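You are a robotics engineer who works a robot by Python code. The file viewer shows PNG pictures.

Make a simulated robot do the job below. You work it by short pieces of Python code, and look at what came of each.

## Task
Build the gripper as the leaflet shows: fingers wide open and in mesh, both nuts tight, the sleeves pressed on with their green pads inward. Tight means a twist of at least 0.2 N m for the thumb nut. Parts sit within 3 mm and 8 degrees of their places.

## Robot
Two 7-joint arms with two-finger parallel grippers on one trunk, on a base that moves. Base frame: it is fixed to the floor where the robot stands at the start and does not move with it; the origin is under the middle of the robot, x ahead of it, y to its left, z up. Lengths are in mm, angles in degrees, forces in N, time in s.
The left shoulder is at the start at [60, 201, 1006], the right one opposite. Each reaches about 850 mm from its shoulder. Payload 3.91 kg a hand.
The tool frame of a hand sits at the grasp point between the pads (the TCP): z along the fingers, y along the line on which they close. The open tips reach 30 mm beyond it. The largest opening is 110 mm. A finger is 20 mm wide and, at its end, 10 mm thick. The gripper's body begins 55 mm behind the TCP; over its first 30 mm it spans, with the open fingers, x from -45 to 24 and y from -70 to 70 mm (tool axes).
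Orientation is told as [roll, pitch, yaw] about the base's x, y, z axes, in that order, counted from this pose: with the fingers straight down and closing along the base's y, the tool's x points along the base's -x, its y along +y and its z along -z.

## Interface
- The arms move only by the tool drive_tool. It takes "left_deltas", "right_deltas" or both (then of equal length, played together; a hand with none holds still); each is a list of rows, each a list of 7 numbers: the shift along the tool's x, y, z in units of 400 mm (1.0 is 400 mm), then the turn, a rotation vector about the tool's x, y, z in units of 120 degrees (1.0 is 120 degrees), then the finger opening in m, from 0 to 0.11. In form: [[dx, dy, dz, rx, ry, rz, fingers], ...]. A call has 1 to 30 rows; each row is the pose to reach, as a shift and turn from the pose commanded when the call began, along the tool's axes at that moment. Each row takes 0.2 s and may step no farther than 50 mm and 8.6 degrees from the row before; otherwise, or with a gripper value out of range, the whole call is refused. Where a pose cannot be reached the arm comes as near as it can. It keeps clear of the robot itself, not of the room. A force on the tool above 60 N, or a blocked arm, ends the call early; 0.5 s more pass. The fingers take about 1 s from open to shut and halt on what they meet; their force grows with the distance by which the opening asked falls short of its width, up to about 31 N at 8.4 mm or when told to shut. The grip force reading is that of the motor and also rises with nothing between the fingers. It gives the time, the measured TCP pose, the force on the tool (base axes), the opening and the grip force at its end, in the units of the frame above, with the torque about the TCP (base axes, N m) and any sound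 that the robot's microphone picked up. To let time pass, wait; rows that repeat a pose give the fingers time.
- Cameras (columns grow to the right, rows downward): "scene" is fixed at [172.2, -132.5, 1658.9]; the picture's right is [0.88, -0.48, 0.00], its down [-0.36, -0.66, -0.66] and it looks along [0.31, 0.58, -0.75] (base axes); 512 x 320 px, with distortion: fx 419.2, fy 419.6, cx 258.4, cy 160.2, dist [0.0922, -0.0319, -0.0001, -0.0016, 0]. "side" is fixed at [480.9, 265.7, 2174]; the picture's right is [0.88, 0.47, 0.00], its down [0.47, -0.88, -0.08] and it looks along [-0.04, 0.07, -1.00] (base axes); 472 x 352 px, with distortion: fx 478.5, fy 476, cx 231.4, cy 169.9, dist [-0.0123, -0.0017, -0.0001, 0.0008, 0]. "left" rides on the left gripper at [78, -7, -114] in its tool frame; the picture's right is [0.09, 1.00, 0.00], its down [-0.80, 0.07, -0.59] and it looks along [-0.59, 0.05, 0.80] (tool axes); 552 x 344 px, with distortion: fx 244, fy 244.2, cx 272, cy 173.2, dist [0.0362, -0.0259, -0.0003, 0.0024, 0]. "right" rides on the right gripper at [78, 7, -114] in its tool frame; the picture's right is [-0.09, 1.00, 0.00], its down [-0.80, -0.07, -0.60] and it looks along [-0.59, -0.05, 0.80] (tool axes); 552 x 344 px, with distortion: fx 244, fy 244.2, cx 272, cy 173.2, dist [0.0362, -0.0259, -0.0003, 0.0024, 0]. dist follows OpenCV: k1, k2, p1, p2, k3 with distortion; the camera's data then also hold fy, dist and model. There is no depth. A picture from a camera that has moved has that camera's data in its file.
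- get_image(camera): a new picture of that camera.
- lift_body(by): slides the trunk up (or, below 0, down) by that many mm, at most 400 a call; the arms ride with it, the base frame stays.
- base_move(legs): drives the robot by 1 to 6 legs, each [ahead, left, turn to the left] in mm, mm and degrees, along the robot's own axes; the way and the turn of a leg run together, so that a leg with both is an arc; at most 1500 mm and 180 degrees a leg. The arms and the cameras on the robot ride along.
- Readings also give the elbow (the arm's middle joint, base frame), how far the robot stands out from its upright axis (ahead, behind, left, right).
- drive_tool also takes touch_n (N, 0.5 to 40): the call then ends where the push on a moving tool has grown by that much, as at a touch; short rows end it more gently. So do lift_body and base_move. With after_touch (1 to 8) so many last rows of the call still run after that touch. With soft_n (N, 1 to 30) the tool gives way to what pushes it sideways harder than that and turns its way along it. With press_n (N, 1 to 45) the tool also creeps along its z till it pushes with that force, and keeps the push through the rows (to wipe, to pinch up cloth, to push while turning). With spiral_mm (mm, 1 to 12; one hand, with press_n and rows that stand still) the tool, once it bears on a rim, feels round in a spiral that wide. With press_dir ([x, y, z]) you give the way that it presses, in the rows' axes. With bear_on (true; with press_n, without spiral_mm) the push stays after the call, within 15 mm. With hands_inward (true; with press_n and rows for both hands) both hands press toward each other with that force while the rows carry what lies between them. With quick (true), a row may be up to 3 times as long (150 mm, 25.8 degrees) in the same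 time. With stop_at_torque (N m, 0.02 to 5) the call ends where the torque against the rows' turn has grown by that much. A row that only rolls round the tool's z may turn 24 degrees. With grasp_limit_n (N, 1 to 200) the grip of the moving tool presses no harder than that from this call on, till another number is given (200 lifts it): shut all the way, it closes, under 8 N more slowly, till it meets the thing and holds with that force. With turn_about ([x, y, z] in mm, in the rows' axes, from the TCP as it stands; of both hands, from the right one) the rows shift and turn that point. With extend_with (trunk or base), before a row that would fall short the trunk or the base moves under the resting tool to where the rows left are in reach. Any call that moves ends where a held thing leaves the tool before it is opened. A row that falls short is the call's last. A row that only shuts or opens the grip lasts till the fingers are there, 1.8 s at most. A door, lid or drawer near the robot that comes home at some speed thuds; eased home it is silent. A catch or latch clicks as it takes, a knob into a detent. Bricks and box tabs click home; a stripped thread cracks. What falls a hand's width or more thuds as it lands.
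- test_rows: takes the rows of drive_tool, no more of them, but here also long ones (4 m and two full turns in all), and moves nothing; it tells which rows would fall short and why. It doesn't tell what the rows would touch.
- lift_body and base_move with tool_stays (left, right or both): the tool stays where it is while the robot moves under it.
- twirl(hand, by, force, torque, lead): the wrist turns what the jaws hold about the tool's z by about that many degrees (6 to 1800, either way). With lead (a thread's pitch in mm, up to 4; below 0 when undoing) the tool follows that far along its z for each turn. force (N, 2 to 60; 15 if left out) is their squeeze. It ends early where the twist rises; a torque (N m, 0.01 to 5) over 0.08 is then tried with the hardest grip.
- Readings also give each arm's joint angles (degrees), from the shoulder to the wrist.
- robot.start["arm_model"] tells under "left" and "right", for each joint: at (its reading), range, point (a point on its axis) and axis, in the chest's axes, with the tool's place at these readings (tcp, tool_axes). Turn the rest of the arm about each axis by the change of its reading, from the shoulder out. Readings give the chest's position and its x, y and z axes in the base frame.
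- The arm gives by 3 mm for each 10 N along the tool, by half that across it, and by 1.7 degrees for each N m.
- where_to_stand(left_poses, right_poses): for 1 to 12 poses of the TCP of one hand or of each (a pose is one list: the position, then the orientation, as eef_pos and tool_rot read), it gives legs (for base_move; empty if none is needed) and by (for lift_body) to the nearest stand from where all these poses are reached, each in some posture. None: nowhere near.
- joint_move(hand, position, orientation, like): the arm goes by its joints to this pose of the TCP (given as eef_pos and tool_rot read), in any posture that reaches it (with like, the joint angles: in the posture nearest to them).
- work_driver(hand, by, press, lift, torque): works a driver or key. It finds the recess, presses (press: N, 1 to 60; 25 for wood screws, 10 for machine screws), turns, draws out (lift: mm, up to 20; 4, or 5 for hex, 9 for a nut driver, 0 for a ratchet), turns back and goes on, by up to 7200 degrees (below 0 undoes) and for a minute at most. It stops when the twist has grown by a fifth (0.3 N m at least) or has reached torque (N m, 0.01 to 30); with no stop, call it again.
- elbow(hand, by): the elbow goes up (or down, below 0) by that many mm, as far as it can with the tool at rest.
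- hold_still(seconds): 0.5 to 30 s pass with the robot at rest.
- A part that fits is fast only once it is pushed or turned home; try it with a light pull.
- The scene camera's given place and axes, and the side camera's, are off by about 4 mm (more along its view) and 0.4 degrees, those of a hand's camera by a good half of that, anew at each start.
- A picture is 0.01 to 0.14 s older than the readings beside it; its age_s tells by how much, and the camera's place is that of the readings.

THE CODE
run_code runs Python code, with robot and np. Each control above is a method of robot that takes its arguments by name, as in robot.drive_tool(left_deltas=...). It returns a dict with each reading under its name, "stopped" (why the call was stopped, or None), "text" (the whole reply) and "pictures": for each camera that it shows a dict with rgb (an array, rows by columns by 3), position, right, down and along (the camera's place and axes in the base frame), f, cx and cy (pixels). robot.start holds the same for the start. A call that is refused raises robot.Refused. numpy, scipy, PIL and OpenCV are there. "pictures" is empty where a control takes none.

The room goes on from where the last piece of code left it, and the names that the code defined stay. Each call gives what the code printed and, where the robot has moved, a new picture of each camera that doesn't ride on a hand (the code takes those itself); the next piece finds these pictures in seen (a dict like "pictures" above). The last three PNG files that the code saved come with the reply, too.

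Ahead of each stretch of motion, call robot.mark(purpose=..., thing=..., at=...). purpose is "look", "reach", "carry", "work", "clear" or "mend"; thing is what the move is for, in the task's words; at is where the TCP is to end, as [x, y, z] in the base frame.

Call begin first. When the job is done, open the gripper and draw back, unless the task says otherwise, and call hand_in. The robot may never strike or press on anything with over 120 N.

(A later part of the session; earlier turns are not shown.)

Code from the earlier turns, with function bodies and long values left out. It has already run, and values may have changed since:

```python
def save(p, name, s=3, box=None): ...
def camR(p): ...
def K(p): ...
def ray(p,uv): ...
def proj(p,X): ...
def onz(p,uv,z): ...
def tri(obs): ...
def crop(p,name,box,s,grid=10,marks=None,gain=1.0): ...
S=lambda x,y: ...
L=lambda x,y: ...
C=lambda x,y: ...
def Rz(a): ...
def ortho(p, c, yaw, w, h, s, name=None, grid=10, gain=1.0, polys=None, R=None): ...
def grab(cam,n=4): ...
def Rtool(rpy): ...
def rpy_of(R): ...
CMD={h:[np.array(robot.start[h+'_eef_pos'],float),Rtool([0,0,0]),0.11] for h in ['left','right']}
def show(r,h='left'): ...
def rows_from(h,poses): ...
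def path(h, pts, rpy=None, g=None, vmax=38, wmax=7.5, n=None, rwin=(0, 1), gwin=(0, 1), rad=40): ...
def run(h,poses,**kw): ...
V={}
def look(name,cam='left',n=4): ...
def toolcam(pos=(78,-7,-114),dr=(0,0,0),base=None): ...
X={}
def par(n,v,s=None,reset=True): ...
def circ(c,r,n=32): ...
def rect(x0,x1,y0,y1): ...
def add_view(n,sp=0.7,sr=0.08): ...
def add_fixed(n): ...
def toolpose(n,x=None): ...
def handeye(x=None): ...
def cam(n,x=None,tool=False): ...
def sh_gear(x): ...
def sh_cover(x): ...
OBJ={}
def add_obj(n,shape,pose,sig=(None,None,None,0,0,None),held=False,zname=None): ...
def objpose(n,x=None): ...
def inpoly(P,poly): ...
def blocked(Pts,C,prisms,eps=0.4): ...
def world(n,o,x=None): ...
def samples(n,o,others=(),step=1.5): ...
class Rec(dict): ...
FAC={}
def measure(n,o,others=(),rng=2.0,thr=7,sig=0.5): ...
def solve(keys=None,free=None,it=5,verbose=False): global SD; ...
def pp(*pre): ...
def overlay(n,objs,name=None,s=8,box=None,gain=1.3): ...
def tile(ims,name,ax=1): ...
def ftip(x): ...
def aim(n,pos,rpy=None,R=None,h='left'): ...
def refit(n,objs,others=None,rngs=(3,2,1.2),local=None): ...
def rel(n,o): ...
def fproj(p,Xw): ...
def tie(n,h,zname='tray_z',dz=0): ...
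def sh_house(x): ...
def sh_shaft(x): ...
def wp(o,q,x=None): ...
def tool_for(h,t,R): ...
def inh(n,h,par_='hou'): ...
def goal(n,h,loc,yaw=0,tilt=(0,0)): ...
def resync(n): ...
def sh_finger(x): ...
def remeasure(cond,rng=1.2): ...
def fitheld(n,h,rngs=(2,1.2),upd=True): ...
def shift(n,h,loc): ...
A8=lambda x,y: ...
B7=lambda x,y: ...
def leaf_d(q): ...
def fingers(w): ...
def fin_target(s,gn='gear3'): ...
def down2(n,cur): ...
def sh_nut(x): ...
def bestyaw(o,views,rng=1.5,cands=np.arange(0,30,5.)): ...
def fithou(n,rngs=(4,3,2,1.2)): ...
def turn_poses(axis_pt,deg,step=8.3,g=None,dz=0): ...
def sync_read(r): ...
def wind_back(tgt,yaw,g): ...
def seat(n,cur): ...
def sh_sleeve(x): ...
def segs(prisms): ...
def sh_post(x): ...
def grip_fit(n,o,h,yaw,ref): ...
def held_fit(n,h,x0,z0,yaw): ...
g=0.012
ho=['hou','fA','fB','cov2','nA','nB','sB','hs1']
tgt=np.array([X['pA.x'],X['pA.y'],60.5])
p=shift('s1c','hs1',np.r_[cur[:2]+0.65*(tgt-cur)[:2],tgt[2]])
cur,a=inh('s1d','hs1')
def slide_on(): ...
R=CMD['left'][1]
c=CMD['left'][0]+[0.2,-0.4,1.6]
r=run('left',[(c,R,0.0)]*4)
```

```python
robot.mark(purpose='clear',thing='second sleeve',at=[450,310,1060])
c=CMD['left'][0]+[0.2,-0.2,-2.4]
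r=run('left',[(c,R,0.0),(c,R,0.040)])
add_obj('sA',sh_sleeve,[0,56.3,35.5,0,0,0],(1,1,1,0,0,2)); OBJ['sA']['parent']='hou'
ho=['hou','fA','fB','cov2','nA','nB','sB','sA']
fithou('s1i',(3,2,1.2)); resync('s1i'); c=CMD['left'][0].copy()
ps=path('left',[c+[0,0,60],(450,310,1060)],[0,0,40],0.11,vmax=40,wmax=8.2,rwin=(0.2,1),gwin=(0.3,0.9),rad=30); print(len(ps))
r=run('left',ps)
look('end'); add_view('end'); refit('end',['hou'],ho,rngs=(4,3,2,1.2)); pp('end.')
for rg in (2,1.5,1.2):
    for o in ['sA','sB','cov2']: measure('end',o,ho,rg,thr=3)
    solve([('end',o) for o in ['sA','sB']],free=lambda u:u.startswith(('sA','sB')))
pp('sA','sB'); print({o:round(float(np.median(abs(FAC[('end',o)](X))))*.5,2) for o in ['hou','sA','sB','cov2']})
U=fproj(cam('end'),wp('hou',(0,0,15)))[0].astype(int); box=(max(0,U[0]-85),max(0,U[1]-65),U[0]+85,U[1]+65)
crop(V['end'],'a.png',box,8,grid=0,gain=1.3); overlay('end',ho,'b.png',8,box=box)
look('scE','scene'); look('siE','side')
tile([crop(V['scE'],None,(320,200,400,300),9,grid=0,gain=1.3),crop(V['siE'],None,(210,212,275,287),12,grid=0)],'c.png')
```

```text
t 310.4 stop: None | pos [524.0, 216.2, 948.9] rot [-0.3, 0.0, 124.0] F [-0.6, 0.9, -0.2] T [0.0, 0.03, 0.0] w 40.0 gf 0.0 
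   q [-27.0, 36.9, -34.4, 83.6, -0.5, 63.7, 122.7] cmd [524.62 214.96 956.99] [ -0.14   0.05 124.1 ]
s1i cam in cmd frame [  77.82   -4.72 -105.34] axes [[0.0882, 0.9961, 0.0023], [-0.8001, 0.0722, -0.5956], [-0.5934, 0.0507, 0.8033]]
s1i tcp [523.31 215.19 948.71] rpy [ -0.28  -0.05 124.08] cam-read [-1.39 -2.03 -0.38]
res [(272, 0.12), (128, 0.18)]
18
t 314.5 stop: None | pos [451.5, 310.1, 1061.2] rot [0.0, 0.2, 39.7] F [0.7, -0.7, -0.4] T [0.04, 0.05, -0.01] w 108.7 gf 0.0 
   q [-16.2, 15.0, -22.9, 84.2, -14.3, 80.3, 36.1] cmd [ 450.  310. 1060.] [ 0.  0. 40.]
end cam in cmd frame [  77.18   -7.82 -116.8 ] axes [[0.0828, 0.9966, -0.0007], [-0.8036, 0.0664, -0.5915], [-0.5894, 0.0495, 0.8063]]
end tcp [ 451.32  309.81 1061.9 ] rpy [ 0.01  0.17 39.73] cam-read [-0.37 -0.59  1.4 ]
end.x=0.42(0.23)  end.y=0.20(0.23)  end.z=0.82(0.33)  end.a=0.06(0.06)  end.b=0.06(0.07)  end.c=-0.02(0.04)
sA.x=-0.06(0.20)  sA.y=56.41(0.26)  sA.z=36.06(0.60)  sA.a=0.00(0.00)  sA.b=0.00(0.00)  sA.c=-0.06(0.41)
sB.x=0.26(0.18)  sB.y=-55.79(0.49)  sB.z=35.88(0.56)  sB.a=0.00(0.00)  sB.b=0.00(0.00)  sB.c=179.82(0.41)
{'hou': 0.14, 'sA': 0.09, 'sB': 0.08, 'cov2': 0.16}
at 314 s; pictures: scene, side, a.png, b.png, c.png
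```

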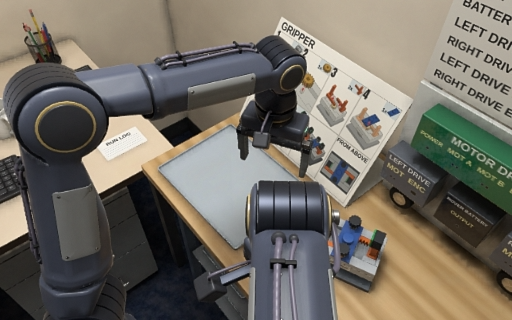

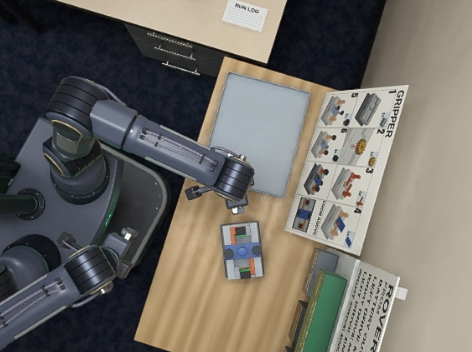

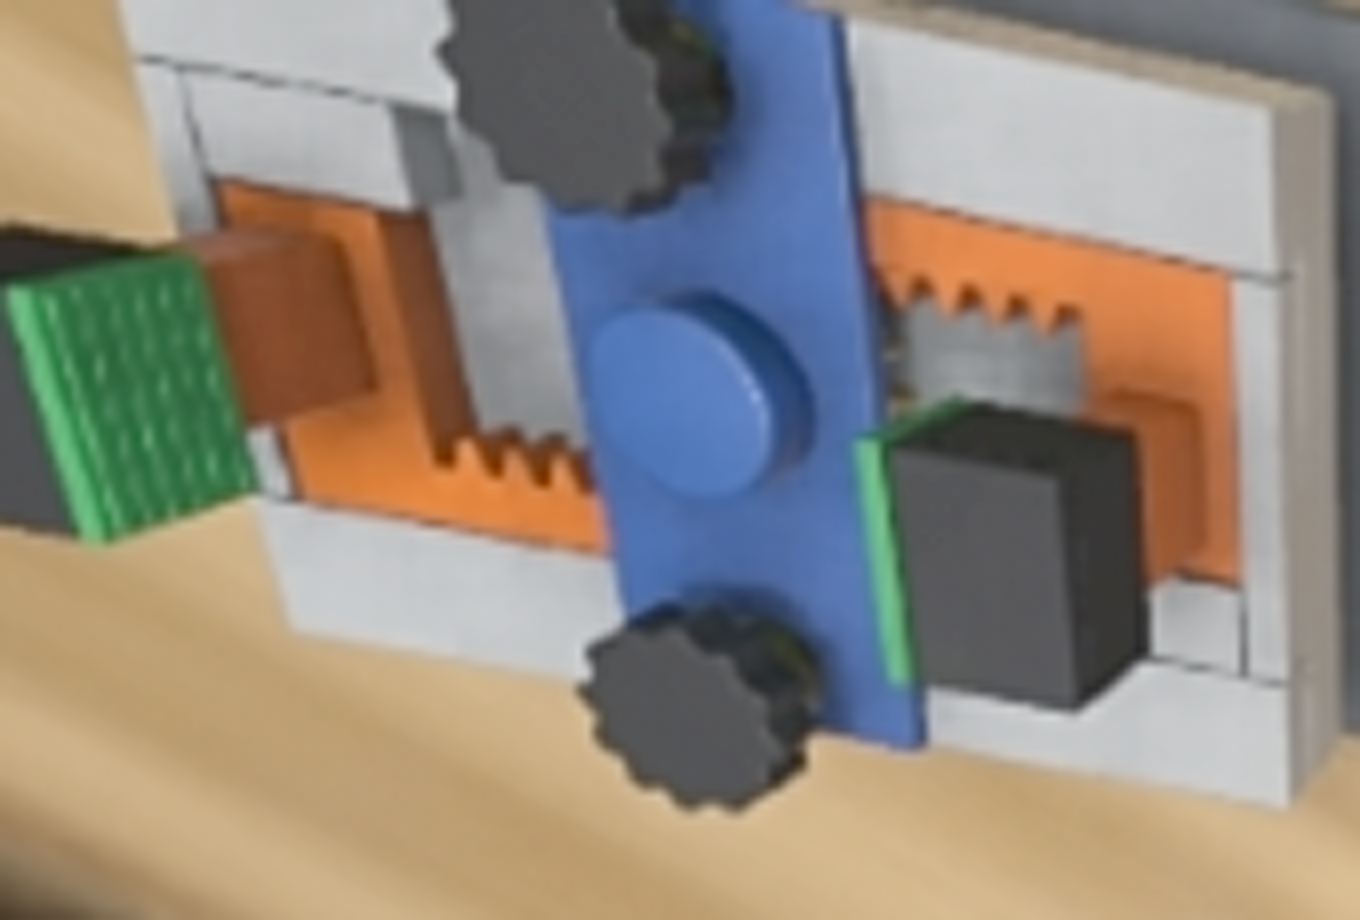

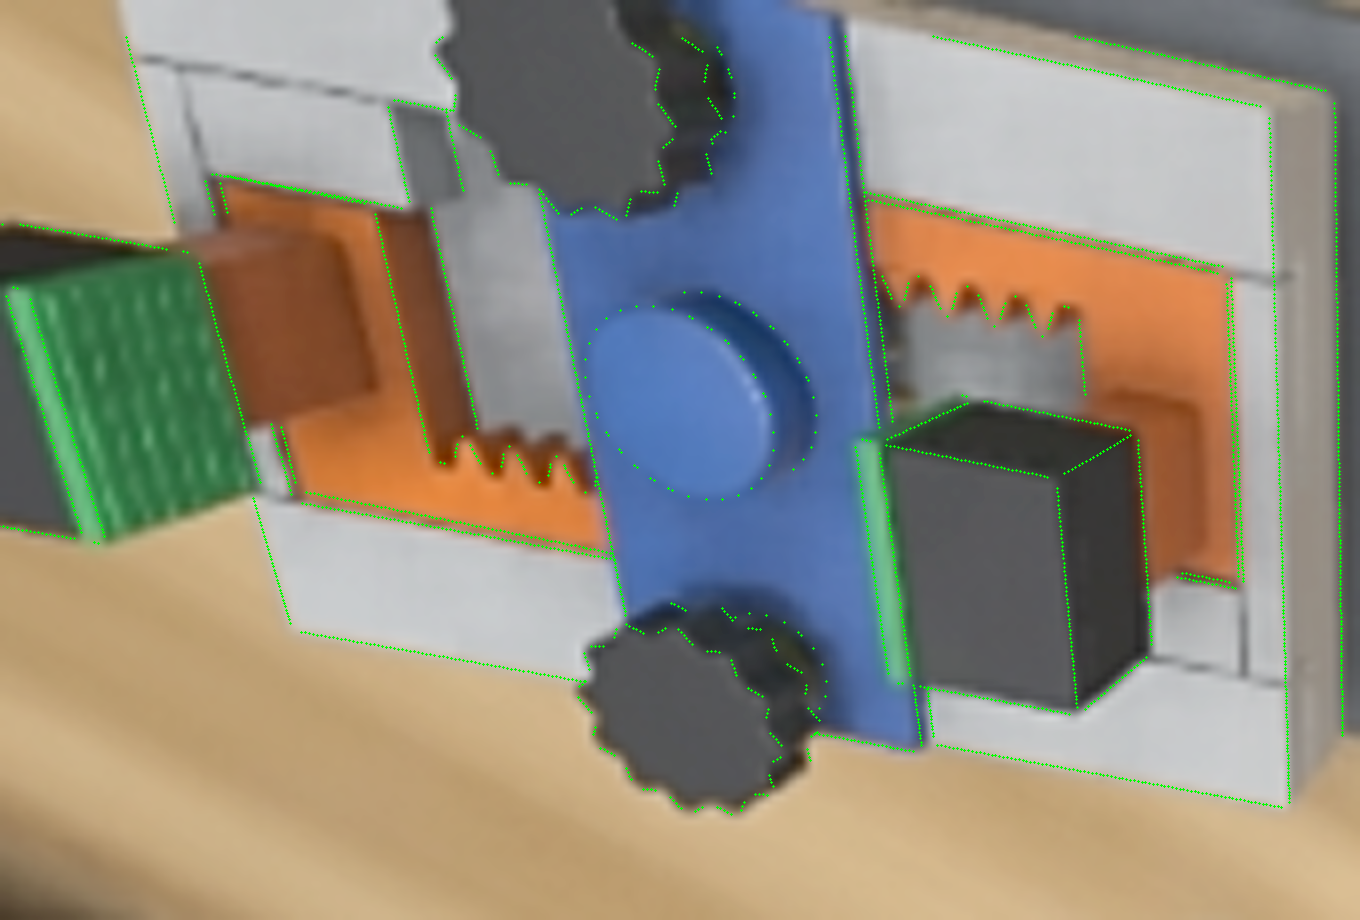

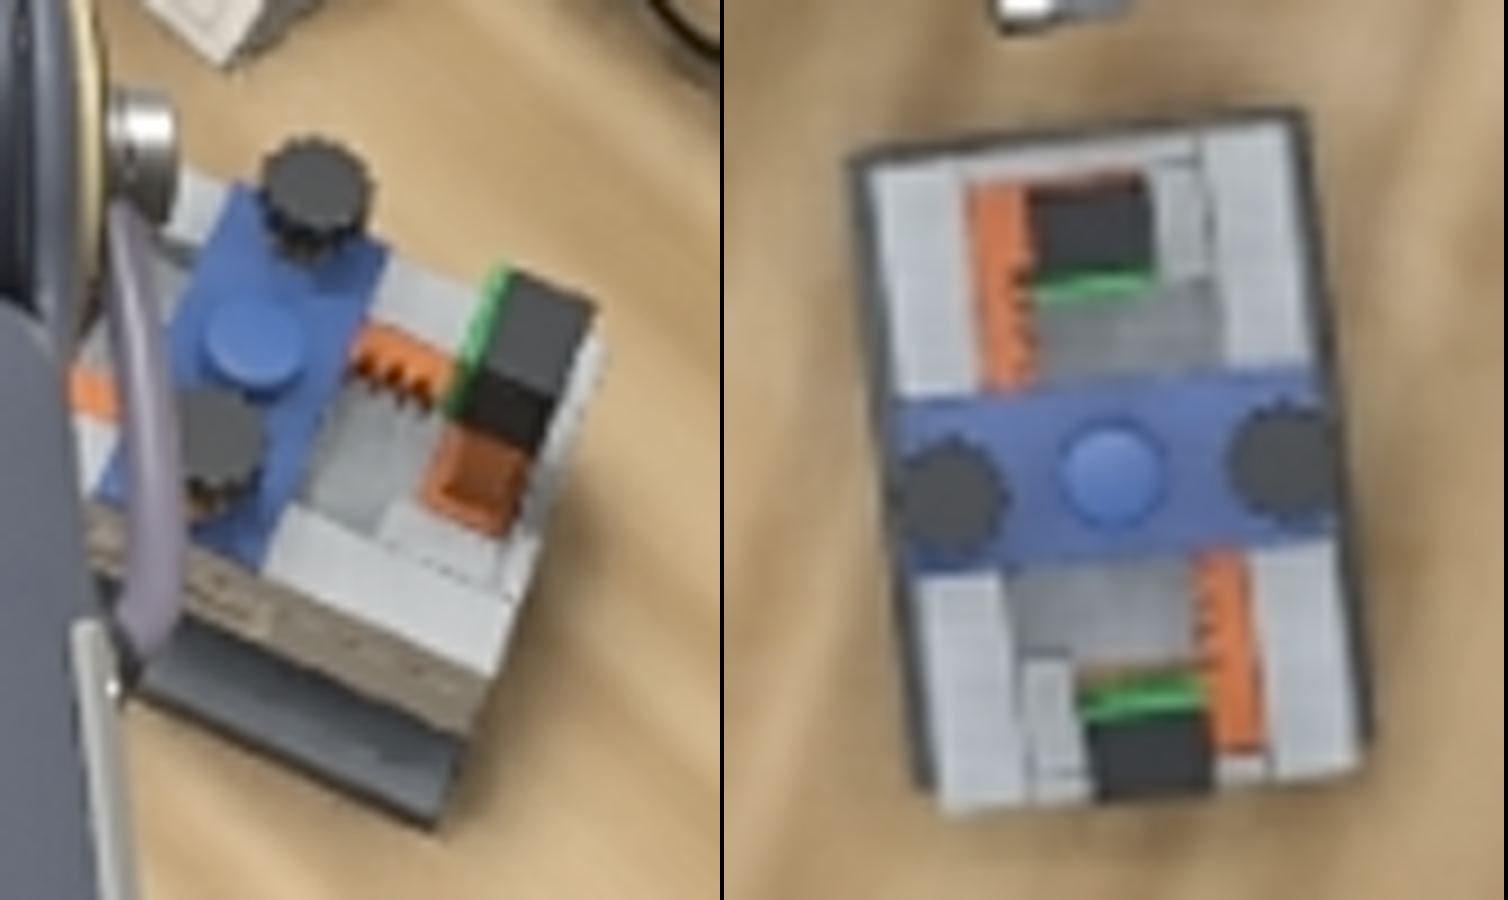

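Request:
hand_in()

```text
Handed in.
```

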